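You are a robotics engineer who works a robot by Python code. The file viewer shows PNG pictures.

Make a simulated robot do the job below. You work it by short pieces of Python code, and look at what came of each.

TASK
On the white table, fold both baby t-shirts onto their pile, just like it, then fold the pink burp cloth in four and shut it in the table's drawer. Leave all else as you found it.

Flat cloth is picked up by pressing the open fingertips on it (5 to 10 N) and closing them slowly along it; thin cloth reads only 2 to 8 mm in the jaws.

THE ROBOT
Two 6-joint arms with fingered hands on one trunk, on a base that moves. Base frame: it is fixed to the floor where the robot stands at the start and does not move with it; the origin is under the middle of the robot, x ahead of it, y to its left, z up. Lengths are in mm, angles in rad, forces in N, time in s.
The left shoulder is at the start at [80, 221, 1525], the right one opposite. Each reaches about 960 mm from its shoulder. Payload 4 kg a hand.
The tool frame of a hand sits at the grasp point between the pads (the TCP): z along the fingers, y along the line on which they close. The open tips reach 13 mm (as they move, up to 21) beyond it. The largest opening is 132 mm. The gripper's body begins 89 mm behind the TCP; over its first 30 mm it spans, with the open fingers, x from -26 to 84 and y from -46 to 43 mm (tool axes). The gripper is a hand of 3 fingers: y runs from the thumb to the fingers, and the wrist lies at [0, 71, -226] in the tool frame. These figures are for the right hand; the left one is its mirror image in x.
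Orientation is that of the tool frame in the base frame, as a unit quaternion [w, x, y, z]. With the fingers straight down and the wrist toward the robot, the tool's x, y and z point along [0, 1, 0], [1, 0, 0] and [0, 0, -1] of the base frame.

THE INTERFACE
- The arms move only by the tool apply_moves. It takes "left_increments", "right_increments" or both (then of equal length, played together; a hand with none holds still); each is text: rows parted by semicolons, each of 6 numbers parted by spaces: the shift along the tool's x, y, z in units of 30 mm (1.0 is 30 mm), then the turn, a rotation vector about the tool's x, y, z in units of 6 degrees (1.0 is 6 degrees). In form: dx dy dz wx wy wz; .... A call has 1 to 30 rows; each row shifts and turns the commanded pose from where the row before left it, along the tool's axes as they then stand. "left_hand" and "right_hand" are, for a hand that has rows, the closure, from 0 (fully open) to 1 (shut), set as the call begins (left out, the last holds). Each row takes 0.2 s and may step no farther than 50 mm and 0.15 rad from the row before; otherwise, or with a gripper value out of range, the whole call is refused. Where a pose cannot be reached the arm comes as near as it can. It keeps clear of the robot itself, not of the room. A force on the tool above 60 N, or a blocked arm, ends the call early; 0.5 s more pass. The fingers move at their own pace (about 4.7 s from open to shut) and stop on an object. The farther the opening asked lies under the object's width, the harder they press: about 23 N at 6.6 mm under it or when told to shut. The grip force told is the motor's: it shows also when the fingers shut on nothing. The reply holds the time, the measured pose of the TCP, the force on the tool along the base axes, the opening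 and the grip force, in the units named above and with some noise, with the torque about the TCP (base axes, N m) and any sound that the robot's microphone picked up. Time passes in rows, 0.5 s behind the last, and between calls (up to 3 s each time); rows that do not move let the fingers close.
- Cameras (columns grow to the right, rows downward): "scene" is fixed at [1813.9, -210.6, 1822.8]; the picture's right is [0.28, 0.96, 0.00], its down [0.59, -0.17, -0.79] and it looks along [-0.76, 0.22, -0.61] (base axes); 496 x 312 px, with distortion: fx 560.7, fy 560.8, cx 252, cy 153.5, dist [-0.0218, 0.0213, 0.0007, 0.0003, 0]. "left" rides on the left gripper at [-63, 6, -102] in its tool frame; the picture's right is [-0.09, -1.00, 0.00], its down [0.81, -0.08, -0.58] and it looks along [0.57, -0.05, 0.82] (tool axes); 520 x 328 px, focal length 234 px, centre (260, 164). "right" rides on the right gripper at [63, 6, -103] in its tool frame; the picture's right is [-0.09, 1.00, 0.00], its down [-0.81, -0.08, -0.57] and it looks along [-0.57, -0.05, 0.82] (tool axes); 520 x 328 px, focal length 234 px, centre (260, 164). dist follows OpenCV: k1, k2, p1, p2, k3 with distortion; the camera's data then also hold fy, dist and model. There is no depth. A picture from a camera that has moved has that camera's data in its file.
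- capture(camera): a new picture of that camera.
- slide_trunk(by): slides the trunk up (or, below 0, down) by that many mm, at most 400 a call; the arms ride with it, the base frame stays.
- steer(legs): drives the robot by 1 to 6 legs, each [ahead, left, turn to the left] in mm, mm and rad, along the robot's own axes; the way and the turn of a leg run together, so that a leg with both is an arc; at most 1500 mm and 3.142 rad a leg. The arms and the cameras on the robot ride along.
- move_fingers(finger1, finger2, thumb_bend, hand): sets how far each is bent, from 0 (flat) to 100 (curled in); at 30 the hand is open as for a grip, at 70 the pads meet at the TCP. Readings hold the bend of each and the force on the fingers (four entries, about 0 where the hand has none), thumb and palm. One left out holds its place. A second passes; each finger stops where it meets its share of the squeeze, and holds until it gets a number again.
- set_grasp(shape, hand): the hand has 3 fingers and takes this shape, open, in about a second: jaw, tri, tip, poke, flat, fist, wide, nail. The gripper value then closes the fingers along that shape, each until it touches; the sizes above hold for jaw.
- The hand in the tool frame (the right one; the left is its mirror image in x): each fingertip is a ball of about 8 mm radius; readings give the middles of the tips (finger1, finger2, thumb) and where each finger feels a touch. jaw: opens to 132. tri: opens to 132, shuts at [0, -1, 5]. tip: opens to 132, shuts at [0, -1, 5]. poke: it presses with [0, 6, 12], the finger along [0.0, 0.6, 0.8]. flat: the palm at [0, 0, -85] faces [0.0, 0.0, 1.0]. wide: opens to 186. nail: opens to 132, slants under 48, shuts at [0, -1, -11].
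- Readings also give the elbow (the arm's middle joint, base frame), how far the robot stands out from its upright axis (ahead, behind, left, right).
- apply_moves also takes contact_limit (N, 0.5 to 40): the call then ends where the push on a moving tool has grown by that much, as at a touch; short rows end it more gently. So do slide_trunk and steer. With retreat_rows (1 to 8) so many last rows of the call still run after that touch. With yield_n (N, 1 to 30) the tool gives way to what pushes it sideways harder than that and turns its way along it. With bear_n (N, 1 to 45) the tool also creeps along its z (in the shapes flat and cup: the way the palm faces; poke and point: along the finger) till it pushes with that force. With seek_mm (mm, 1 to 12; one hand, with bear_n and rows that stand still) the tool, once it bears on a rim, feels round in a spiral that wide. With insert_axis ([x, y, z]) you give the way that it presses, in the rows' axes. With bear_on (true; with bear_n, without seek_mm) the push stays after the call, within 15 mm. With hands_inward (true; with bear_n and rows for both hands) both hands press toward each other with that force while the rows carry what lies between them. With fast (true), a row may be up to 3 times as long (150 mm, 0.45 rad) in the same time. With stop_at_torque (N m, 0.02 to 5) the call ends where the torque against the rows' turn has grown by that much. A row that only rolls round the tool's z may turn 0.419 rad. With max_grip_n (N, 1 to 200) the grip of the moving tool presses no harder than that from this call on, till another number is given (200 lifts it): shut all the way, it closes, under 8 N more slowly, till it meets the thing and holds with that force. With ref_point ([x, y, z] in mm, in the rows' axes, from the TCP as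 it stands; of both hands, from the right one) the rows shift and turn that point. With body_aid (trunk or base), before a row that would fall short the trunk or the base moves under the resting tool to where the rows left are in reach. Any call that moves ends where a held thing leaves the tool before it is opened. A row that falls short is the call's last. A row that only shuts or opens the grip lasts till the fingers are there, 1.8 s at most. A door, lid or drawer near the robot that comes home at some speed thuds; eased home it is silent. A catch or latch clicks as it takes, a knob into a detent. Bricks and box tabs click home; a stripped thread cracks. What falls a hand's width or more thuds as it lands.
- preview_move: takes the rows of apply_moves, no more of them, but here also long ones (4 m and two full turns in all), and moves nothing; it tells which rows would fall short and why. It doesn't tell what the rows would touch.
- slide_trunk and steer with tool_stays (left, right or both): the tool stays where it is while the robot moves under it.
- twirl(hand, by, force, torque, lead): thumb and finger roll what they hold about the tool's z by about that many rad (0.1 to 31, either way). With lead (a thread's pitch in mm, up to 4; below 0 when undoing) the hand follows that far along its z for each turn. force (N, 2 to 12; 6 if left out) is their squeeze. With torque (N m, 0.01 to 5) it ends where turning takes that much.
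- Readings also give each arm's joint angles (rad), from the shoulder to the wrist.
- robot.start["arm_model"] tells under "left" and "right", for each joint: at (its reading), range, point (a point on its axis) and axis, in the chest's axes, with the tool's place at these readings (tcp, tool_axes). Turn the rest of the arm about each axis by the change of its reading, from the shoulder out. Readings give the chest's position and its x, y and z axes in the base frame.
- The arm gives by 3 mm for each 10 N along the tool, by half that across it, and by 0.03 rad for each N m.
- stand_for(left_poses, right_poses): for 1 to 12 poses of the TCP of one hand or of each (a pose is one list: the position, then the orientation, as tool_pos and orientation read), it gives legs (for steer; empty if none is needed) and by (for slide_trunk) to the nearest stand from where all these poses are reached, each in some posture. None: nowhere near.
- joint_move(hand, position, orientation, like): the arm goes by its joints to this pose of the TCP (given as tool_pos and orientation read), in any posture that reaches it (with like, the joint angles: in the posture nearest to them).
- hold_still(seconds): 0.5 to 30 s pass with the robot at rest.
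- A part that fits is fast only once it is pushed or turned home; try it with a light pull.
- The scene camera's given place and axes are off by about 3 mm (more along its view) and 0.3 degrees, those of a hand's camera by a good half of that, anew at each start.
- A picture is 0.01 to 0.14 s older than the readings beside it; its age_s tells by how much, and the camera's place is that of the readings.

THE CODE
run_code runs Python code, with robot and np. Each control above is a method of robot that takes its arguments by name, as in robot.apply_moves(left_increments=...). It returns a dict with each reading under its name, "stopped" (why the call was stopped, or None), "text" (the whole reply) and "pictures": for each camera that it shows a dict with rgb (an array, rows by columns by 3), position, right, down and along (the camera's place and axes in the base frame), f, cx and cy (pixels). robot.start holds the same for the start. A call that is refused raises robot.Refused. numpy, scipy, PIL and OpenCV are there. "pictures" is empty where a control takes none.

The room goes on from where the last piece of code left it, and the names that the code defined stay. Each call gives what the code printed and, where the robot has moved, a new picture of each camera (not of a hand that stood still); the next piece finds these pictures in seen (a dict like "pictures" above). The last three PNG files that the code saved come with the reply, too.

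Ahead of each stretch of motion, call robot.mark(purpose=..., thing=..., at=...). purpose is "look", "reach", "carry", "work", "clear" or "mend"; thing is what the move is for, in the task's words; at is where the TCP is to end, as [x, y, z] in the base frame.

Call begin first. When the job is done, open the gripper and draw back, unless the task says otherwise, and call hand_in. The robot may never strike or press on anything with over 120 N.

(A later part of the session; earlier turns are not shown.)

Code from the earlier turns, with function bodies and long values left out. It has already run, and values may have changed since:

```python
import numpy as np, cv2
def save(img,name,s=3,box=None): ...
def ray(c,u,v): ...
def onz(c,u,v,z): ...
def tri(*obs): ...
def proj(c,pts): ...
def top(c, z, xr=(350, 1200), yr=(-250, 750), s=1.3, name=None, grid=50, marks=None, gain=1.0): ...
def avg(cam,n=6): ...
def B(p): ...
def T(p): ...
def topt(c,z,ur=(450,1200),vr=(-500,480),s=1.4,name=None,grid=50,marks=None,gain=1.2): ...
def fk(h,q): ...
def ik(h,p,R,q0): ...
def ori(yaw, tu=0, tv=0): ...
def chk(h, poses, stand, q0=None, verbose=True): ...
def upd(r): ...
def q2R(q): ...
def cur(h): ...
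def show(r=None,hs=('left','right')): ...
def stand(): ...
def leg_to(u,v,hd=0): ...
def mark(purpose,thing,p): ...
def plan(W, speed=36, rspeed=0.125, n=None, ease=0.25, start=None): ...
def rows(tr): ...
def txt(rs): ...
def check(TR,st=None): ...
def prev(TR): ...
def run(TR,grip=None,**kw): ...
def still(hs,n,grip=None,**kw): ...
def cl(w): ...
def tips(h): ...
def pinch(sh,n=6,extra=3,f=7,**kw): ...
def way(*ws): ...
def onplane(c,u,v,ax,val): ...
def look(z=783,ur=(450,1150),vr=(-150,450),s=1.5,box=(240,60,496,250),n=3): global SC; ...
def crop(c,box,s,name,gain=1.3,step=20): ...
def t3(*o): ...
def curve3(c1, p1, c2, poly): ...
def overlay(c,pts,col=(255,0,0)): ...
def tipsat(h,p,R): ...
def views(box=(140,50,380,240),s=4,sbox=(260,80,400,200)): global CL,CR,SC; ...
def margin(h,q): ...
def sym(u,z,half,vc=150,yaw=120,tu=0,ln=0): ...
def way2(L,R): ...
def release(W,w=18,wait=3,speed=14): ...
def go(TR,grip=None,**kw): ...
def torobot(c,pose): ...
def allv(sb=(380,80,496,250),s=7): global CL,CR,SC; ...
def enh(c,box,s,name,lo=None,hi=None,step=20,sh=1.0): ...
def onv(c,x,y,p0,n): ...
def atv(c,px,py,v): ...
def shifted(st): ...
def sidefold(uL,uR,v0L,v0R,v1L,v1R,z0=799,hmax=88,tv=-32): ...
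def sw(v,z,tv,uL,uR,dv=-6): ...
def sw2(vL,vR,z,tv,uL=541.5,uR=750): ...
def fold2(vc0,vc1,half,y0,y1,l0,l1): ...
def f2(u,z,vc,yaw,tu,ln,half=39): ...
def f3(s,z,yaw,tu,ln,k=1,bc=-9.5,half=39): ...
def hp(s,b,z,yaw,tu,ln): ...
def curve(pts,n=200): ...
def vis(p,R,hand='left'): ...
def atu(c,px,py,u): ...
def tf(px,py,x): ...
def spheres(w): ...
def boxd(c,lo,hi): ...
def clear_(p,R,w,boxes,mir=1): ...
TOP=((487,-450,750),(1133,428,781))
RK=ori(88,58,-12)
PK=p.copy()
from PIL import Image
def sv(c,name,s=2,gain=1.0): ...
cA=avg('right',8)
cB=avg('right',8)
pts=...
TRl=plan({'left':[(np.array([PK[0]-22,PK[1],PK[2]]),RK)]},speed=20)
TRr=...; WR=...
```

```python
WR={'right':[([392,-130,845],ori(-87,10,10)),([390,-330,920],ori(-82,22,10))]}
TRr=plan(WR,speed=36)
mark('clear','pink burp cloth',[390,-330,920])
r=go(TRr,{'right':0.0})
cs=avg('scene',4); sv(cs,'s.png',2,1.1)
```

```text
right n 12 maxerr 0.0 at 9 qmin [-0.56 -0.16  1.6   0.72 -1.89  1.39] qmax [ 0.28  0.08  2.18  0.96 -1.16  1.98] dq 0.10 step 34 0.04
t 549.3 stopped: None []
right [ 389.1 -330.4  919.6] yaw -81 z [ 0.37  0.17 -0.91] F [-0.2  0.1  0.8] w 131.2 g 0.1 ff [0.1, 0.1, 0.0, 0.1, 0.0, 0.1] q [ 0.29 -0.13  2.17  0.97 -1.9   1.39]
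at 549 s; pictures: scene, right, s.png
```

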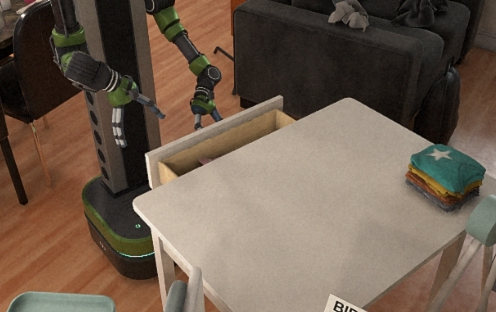

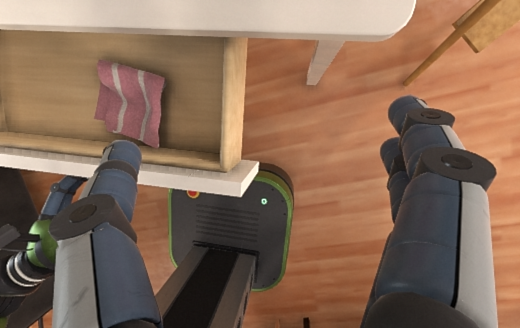

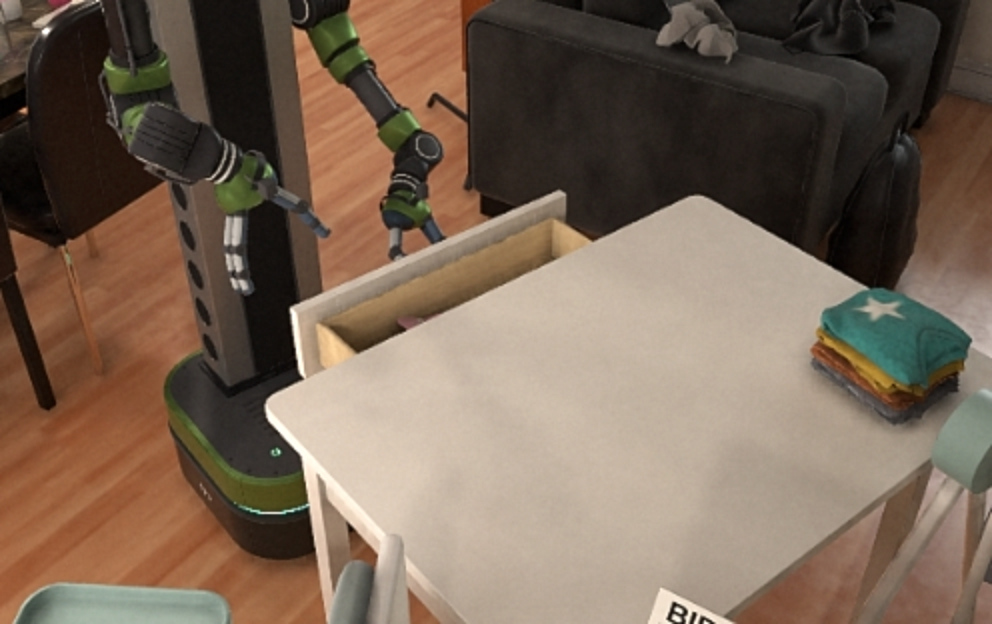

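```python
cC=avg('right',6)
mark('work',"table's drawer",[PK[0],PK[1],PK[2]])
TRl=plan({'left':[(np.array([PK[0]-20,PK[1],PK[2]]),RK)]},speed=20)
r=go(TRl,yield_n=8)
print(r['left_wrist_force'], r['left_width'], r.get('sound'), r['text'][-300:])
```

```text
left n 14 maxerr 0.0 at 11 qmin [ 0.07 -0.57  1.12  1.56 -1.1  -0.15] qmax [ 0.27 -0.09  1.45  1.59 -0.93  0.03] dq 0.05 step 19 0.00
t 552.7 stopped: None []
left [ 4.827e+02 -2.000e-01  6.874e+02] yaw 83 z [ 0.84 -0.17 -0.51] F [0.9 4.7 1.6] w 20.6 g 23.0 ff [15.9, 11.8, 0.0, 0.0, 21.1, 0.1] q [ 0.06 -0.09  1.13  1.59 -0.92  0.03]
[-1.0, 4.7, 1.6] 20.6 None  turn about the tool's z of: [4.538, -1.047]
trunk travel left (down, up): [-627.0, 213.0]
robot x, y, heading: [-7.1, -145.2, 0.393]
stands out: [570.0, 290.0, 300.0, 370.0]
chest position: [-6.0, -142.3, 1374.8]
chest axes: [[0.9234, 0.3838, -0.0014], [-0.3838, 0.9234, 0.0], [0.0012, 0.0005, 1.0]]
at 553 s; pictures: scene, left
```

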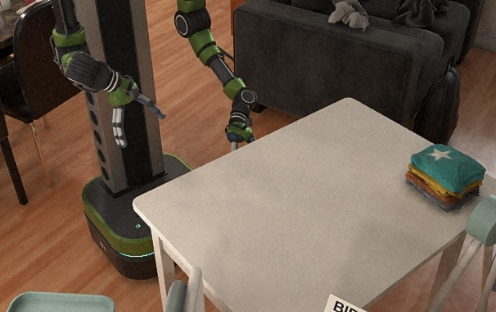

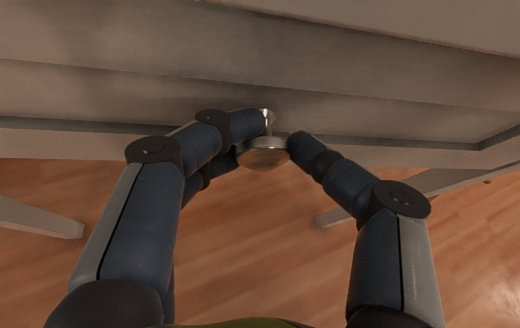

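```python
TRl=plan({'left':[(np.array([PK[0]+7,PK[1],PK[2]]),RK)]},speed=4)
r=go(TRl,contact_limit=7)
print(r['left_wrist_force'], r['left_width'], r['stopped'])
print(r['text'][:200]); print([l for l in r['text'].split('\n') if 'sound' in l or 'hear' in l or 'click' in l or 'thud' in l])
cL=avg('left',4); sv(cL,'l.png',2,2.0)
cD=avg('right',4); sv(cD,'r.png',2,1.4)
```

```text
left n 9 maxerr 0.0 at 9 qmin [ 0.06 -0.09  1.04  1.58 -0.93  0.03] qmax [ 0.07 -0.02  1.13  1.58 -0.93  0.03] dq 0.01 step 4 0.00
t 554.9 stopped: stopped in row 9 (left hand): the force on the tool changed by as much as was asked; the commanded pose now lies on the row's line, as far along as the tool got ['heard: thud']
left [ 5.037e+02 -1.000e-01  6.873e+02] yaw 84 z [ 0.84 -0.17 -0.51] F [1.1 5.9 2.5] w 20.6 g 22.7 ff [17.4, 12.2, 0.1, 0.0, 20.6, 0.0] q [ 0.05 -0.03  1.07  1.59 -0.91  0.04]
[-1.3, 5.9, 2.5] 20.6 stopped in row 9 (left hand): the force on the tool changed by as much as was asked; the commanded pose now lies on the row's line, as far along as the tool got
t: 554.9
left_tool_pos: [465.4, 192.7, 687.3]
left_orientation: [0.493, -0.157, 0.856, 0.005]
left_wrist_force: [-1.3, 5.9, 2.5]
left_moment: [-0.34, 0.3, -0.55]
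left_width: 20.6
left_gripper_force: 2
['heard: thud']
at 555 s; pictures: scene, left, l.png, r.png
```

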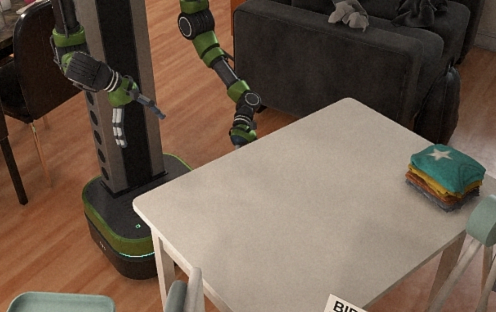

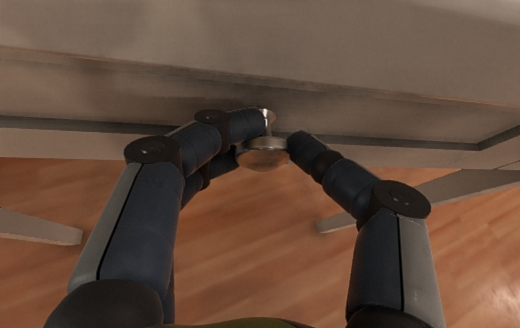

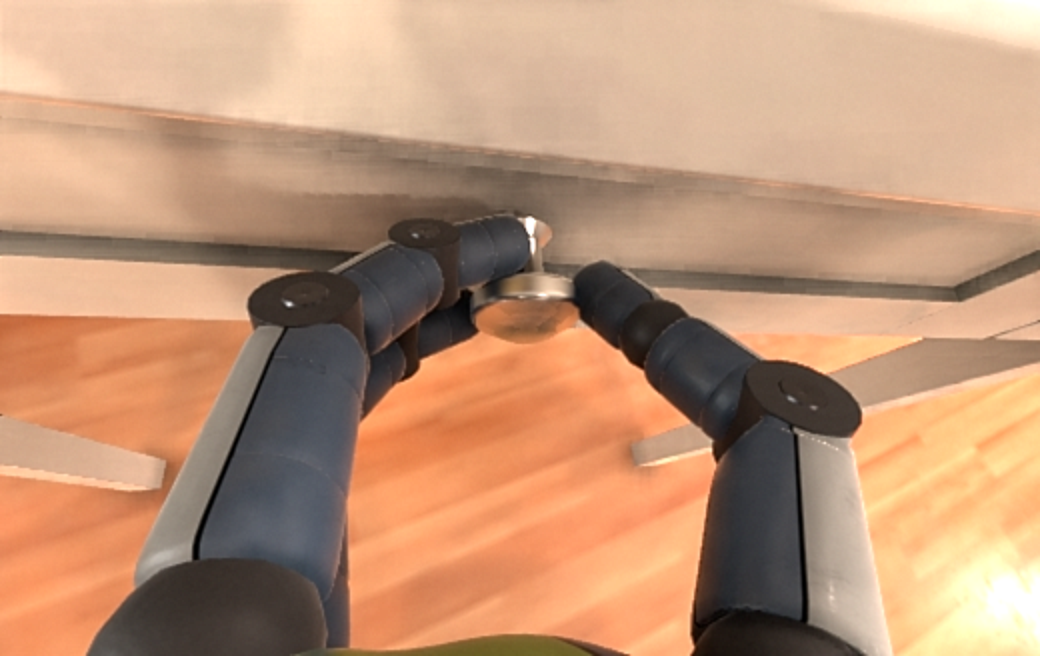

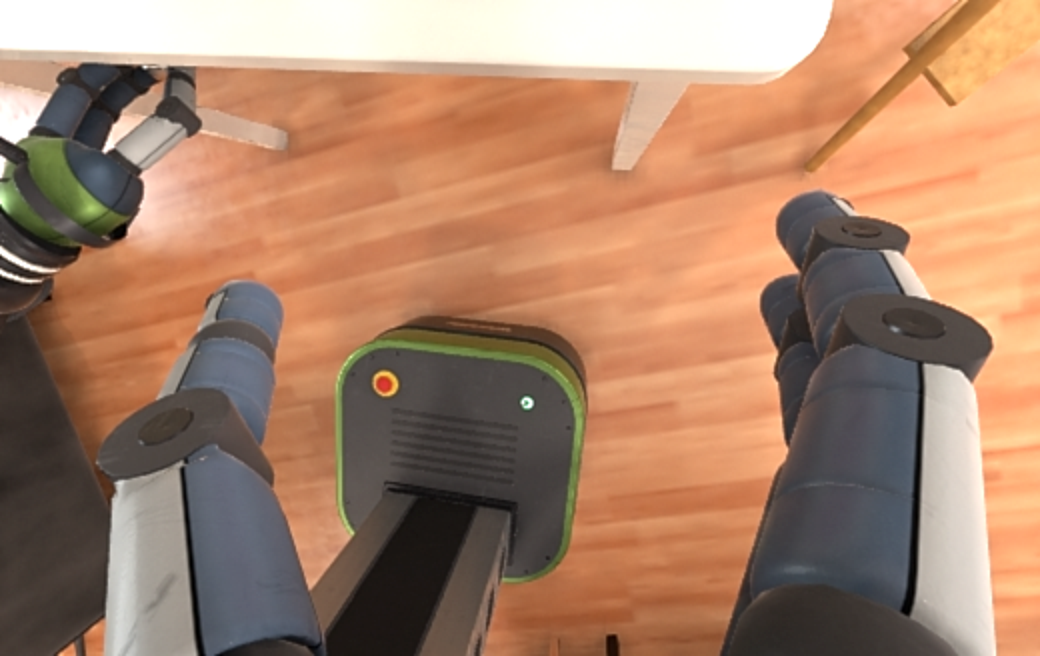

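```python
pl,Rl=cur('left')
p1=pl-RK[:,2]*70
for pf,Rf in [([380,120,880],ori(82,36,-10)),([370,130,900],ori(82,30,-10)),([360,110,860],ori(86,42,-12))]:
    WL={'left':[(p1,RK),(pf,Rf)]}
    TRl=plan(WL,speed=30); check(TRl)
    print([ (np.round(p).astype(int).tolist()) for p,R in TRl['left']][:6])
    print(np.round([float(np.ravel(clear_(p,R,100,[TOP],1))[0]) for p,R in TRl['left']]))
```

```text
left n 12 maxerr 0.0 at 0 qmin [ 0.06 -0.37  1.07  1.01 -1.79  0.04] qmax [ 0.53 -0.04  2.1   1.58 -0.93  0.92] dq 0.14 step 30 0.05
[[504, 0, 687], [493, 1, 692], [477, 3, 700], [456, 8, 713], [440, 15, 729], [426, 24, 747]]
[ 18.  28.  30.  30.  28.  34.  46.  57.  70.  86. 102. 114. 121.]
left n 13 maxerr 0.0 at 0 qmin [ 0.06 -0.37  1.07  1.   -1.93  0.04] qmax [ 0.54 -0.04  2.15  1.58 -0.93  1.07] dq 0.15 step 31 0.06
[[504, 0, 687], [494, 1, 692], [478, 3, 700], [458, 8, 712], [441, 14, 728], [427, 22, 745]]
[ 18.  28.  29.  31.  28.  34.  46.  58.  71.  88. 106. 121. 133. 141.]
left n 11 maxerr 0.0 at 0 qmin [ 0.06 -0.42  1.07  1.1  -1.7   0.04] qmax [ 0.6  -0.04  2.06  1.58 -0.93  0.76] dq 0.13 step 30 0.04
[[504, 0, 687], [493, 1, 692], [476, 4, 702], [454, 9, 716], [435, 16, 733], [418, 26, 751]]
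[ 18.  28.  29.  30.  31.  43.  58.  72.  88. 104. 116. 123.]
at 555 s; pictures: none, as the robot has not moved
```

```python
pl,Rl=cur('left')
WL={'left':[(pl-RK[:,2]*70,RK),([370,115,870],ori(84,40,-12))]}
TRl=plan(WL,speed=30)
t=TRl['left']
t2=[t[0]]*5+[(t[0][0]-RK[:,2]*3.5,t[0][1])]+list(t[1:])
TRl={'left':t2}
mark('clear',"table's drawer",[370,115,870])
r=go(TRl,{'left':0.0})
cL=avg('left',6); sv(cL,'l.png',2,1.5)
cs=avg('scene',8); sv(cs,'s.png',2,1.1)
crop(cs,(390,125,496,225),9,'p.png',gain=1.4,step=10)
```

```text
left n 16 maxerr 0.0 at 0 qmin [ 0.06 -0.4   1.07  1.07 -1.75  0.04] qmax [ 0.58 -0.04  2.08  1.58 -0.93  0.82] dq 0.13 step 31 0.05
t 560.5 stopped: None []
left [371.  115.6 869.6] yaw 81 z [ 0.63 -0.19 -0.75] F [3.  1.4 0.9] w 130.9 g 0.0 ff [0.0, 0.0, 0.0, 0.0, 0.1, 0.0] q [ 0.56 -0.32  2.07  1.07 -1.74  0.83]
at 561 s; pictures: scene, left, l.png, s.png, p.png
```

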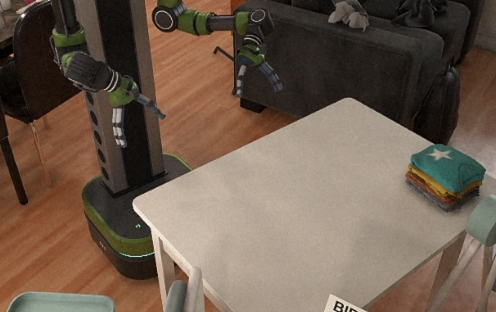

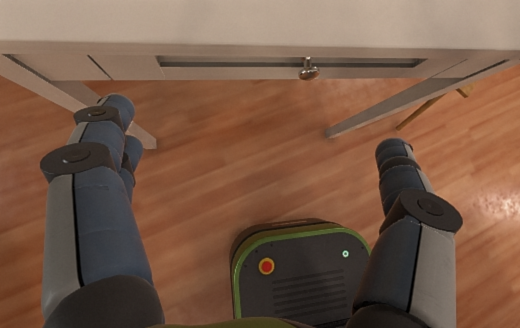

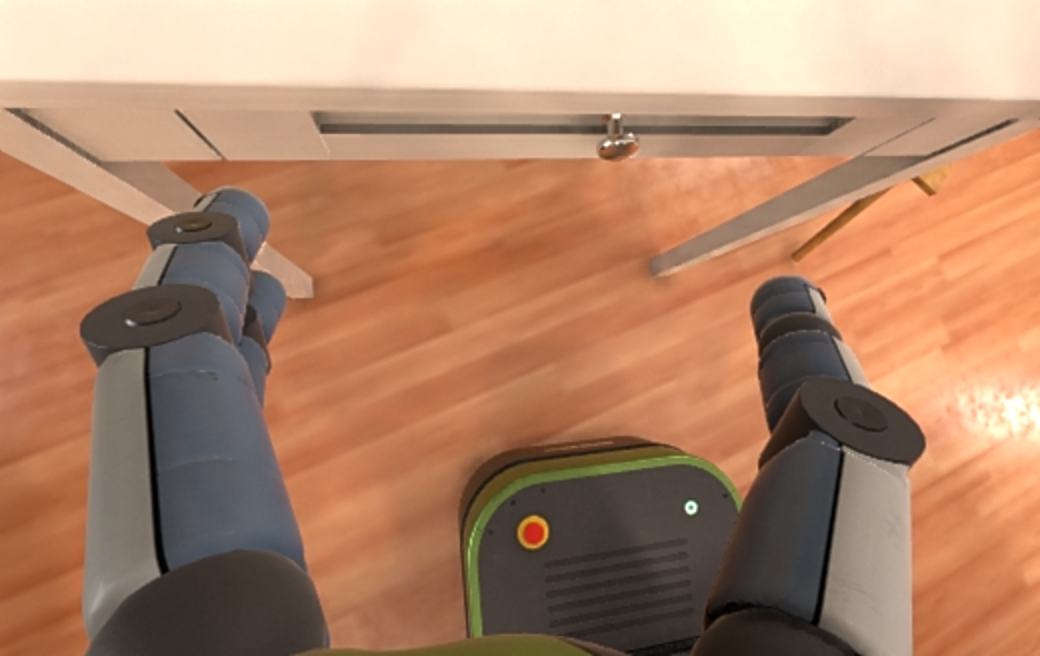

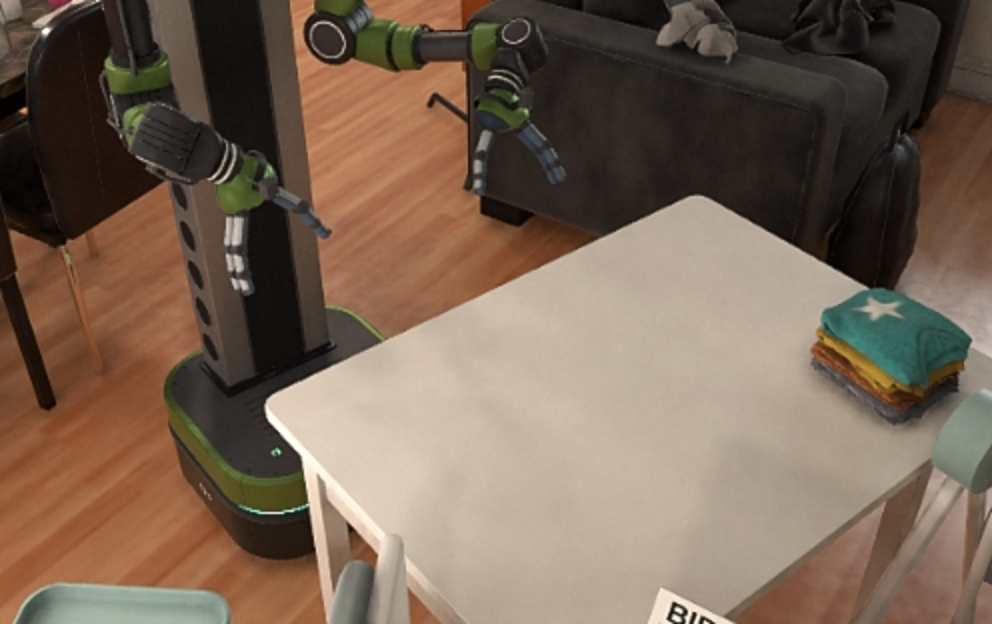

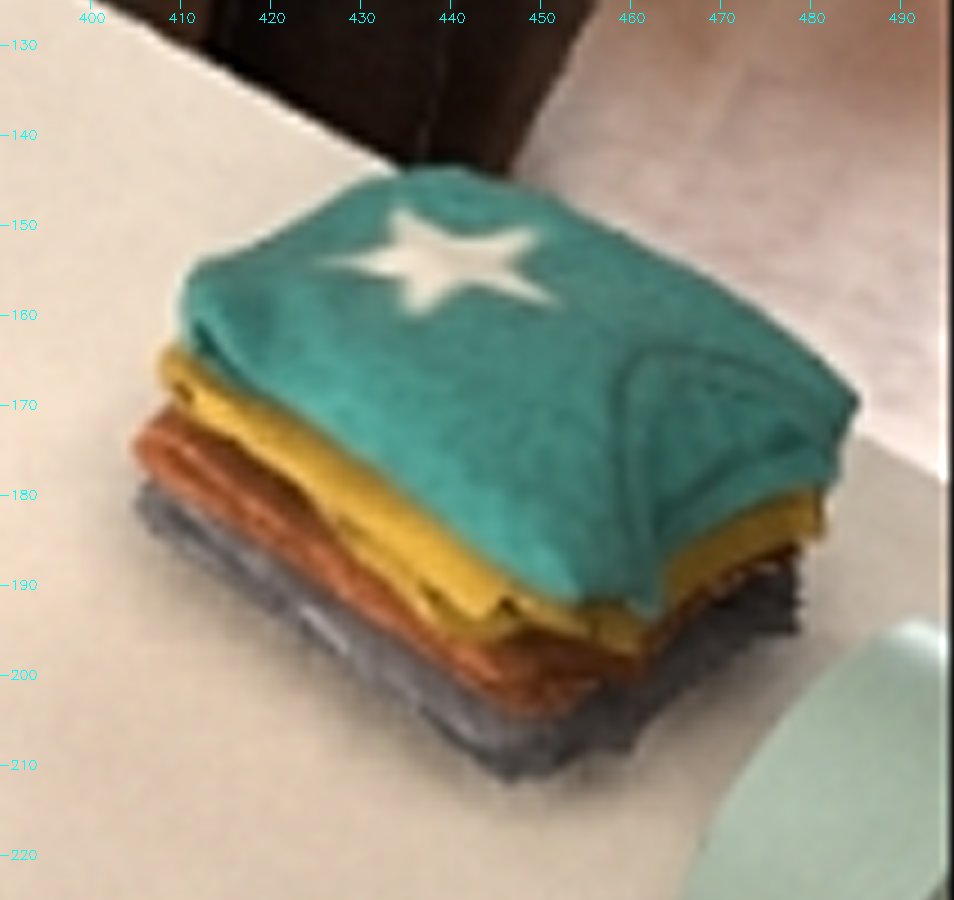

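```python
s0=robot.start['pictures']['scene']['rgb'].astype(float); s1=cs['rgb'].astype(float)
import cv2
g=s0.mean()/s1.mean()
d=np.abs(cv2.GaussianBlur(s0,(3,3),0)-cv2.GaussianBlur(s1*g,(3,3),0)).max(2)
im=np.vstack([np.hstack([s0,s1]),np.hstack([np.repeat(np.clip(d*4,0,255)[...,None],3,2),(s0+s1)/2])]).clip(0,255).astype(np.uint8)
Image.fromarray(im).resize((im.shape[1]*3//2,im.shape[0]*3//2),Image.BICUBIC).save('cmp.png')
print('knob at z=685:',np.round(T(onz(cL,309,73,685))))
print(r['left_width'],r['right_width'])
```

```text
knob at z=685: [503.  -2. 685.]
130.9 131.2
at 561 s; pictures: cmp.png
```

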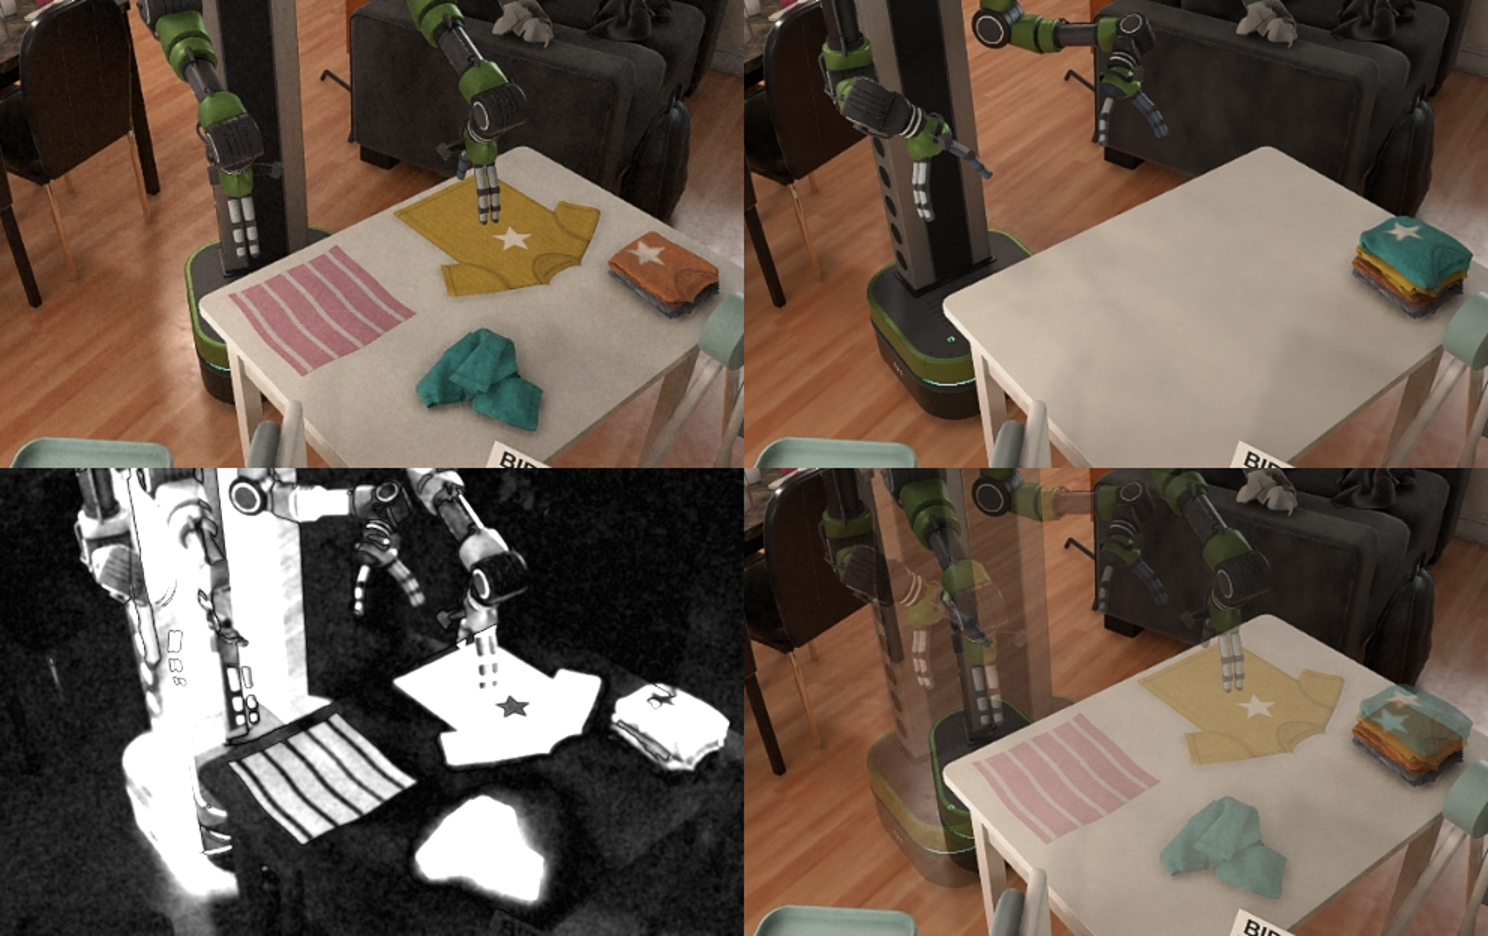

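Request:
hand_in()

```text
Handed in.
```

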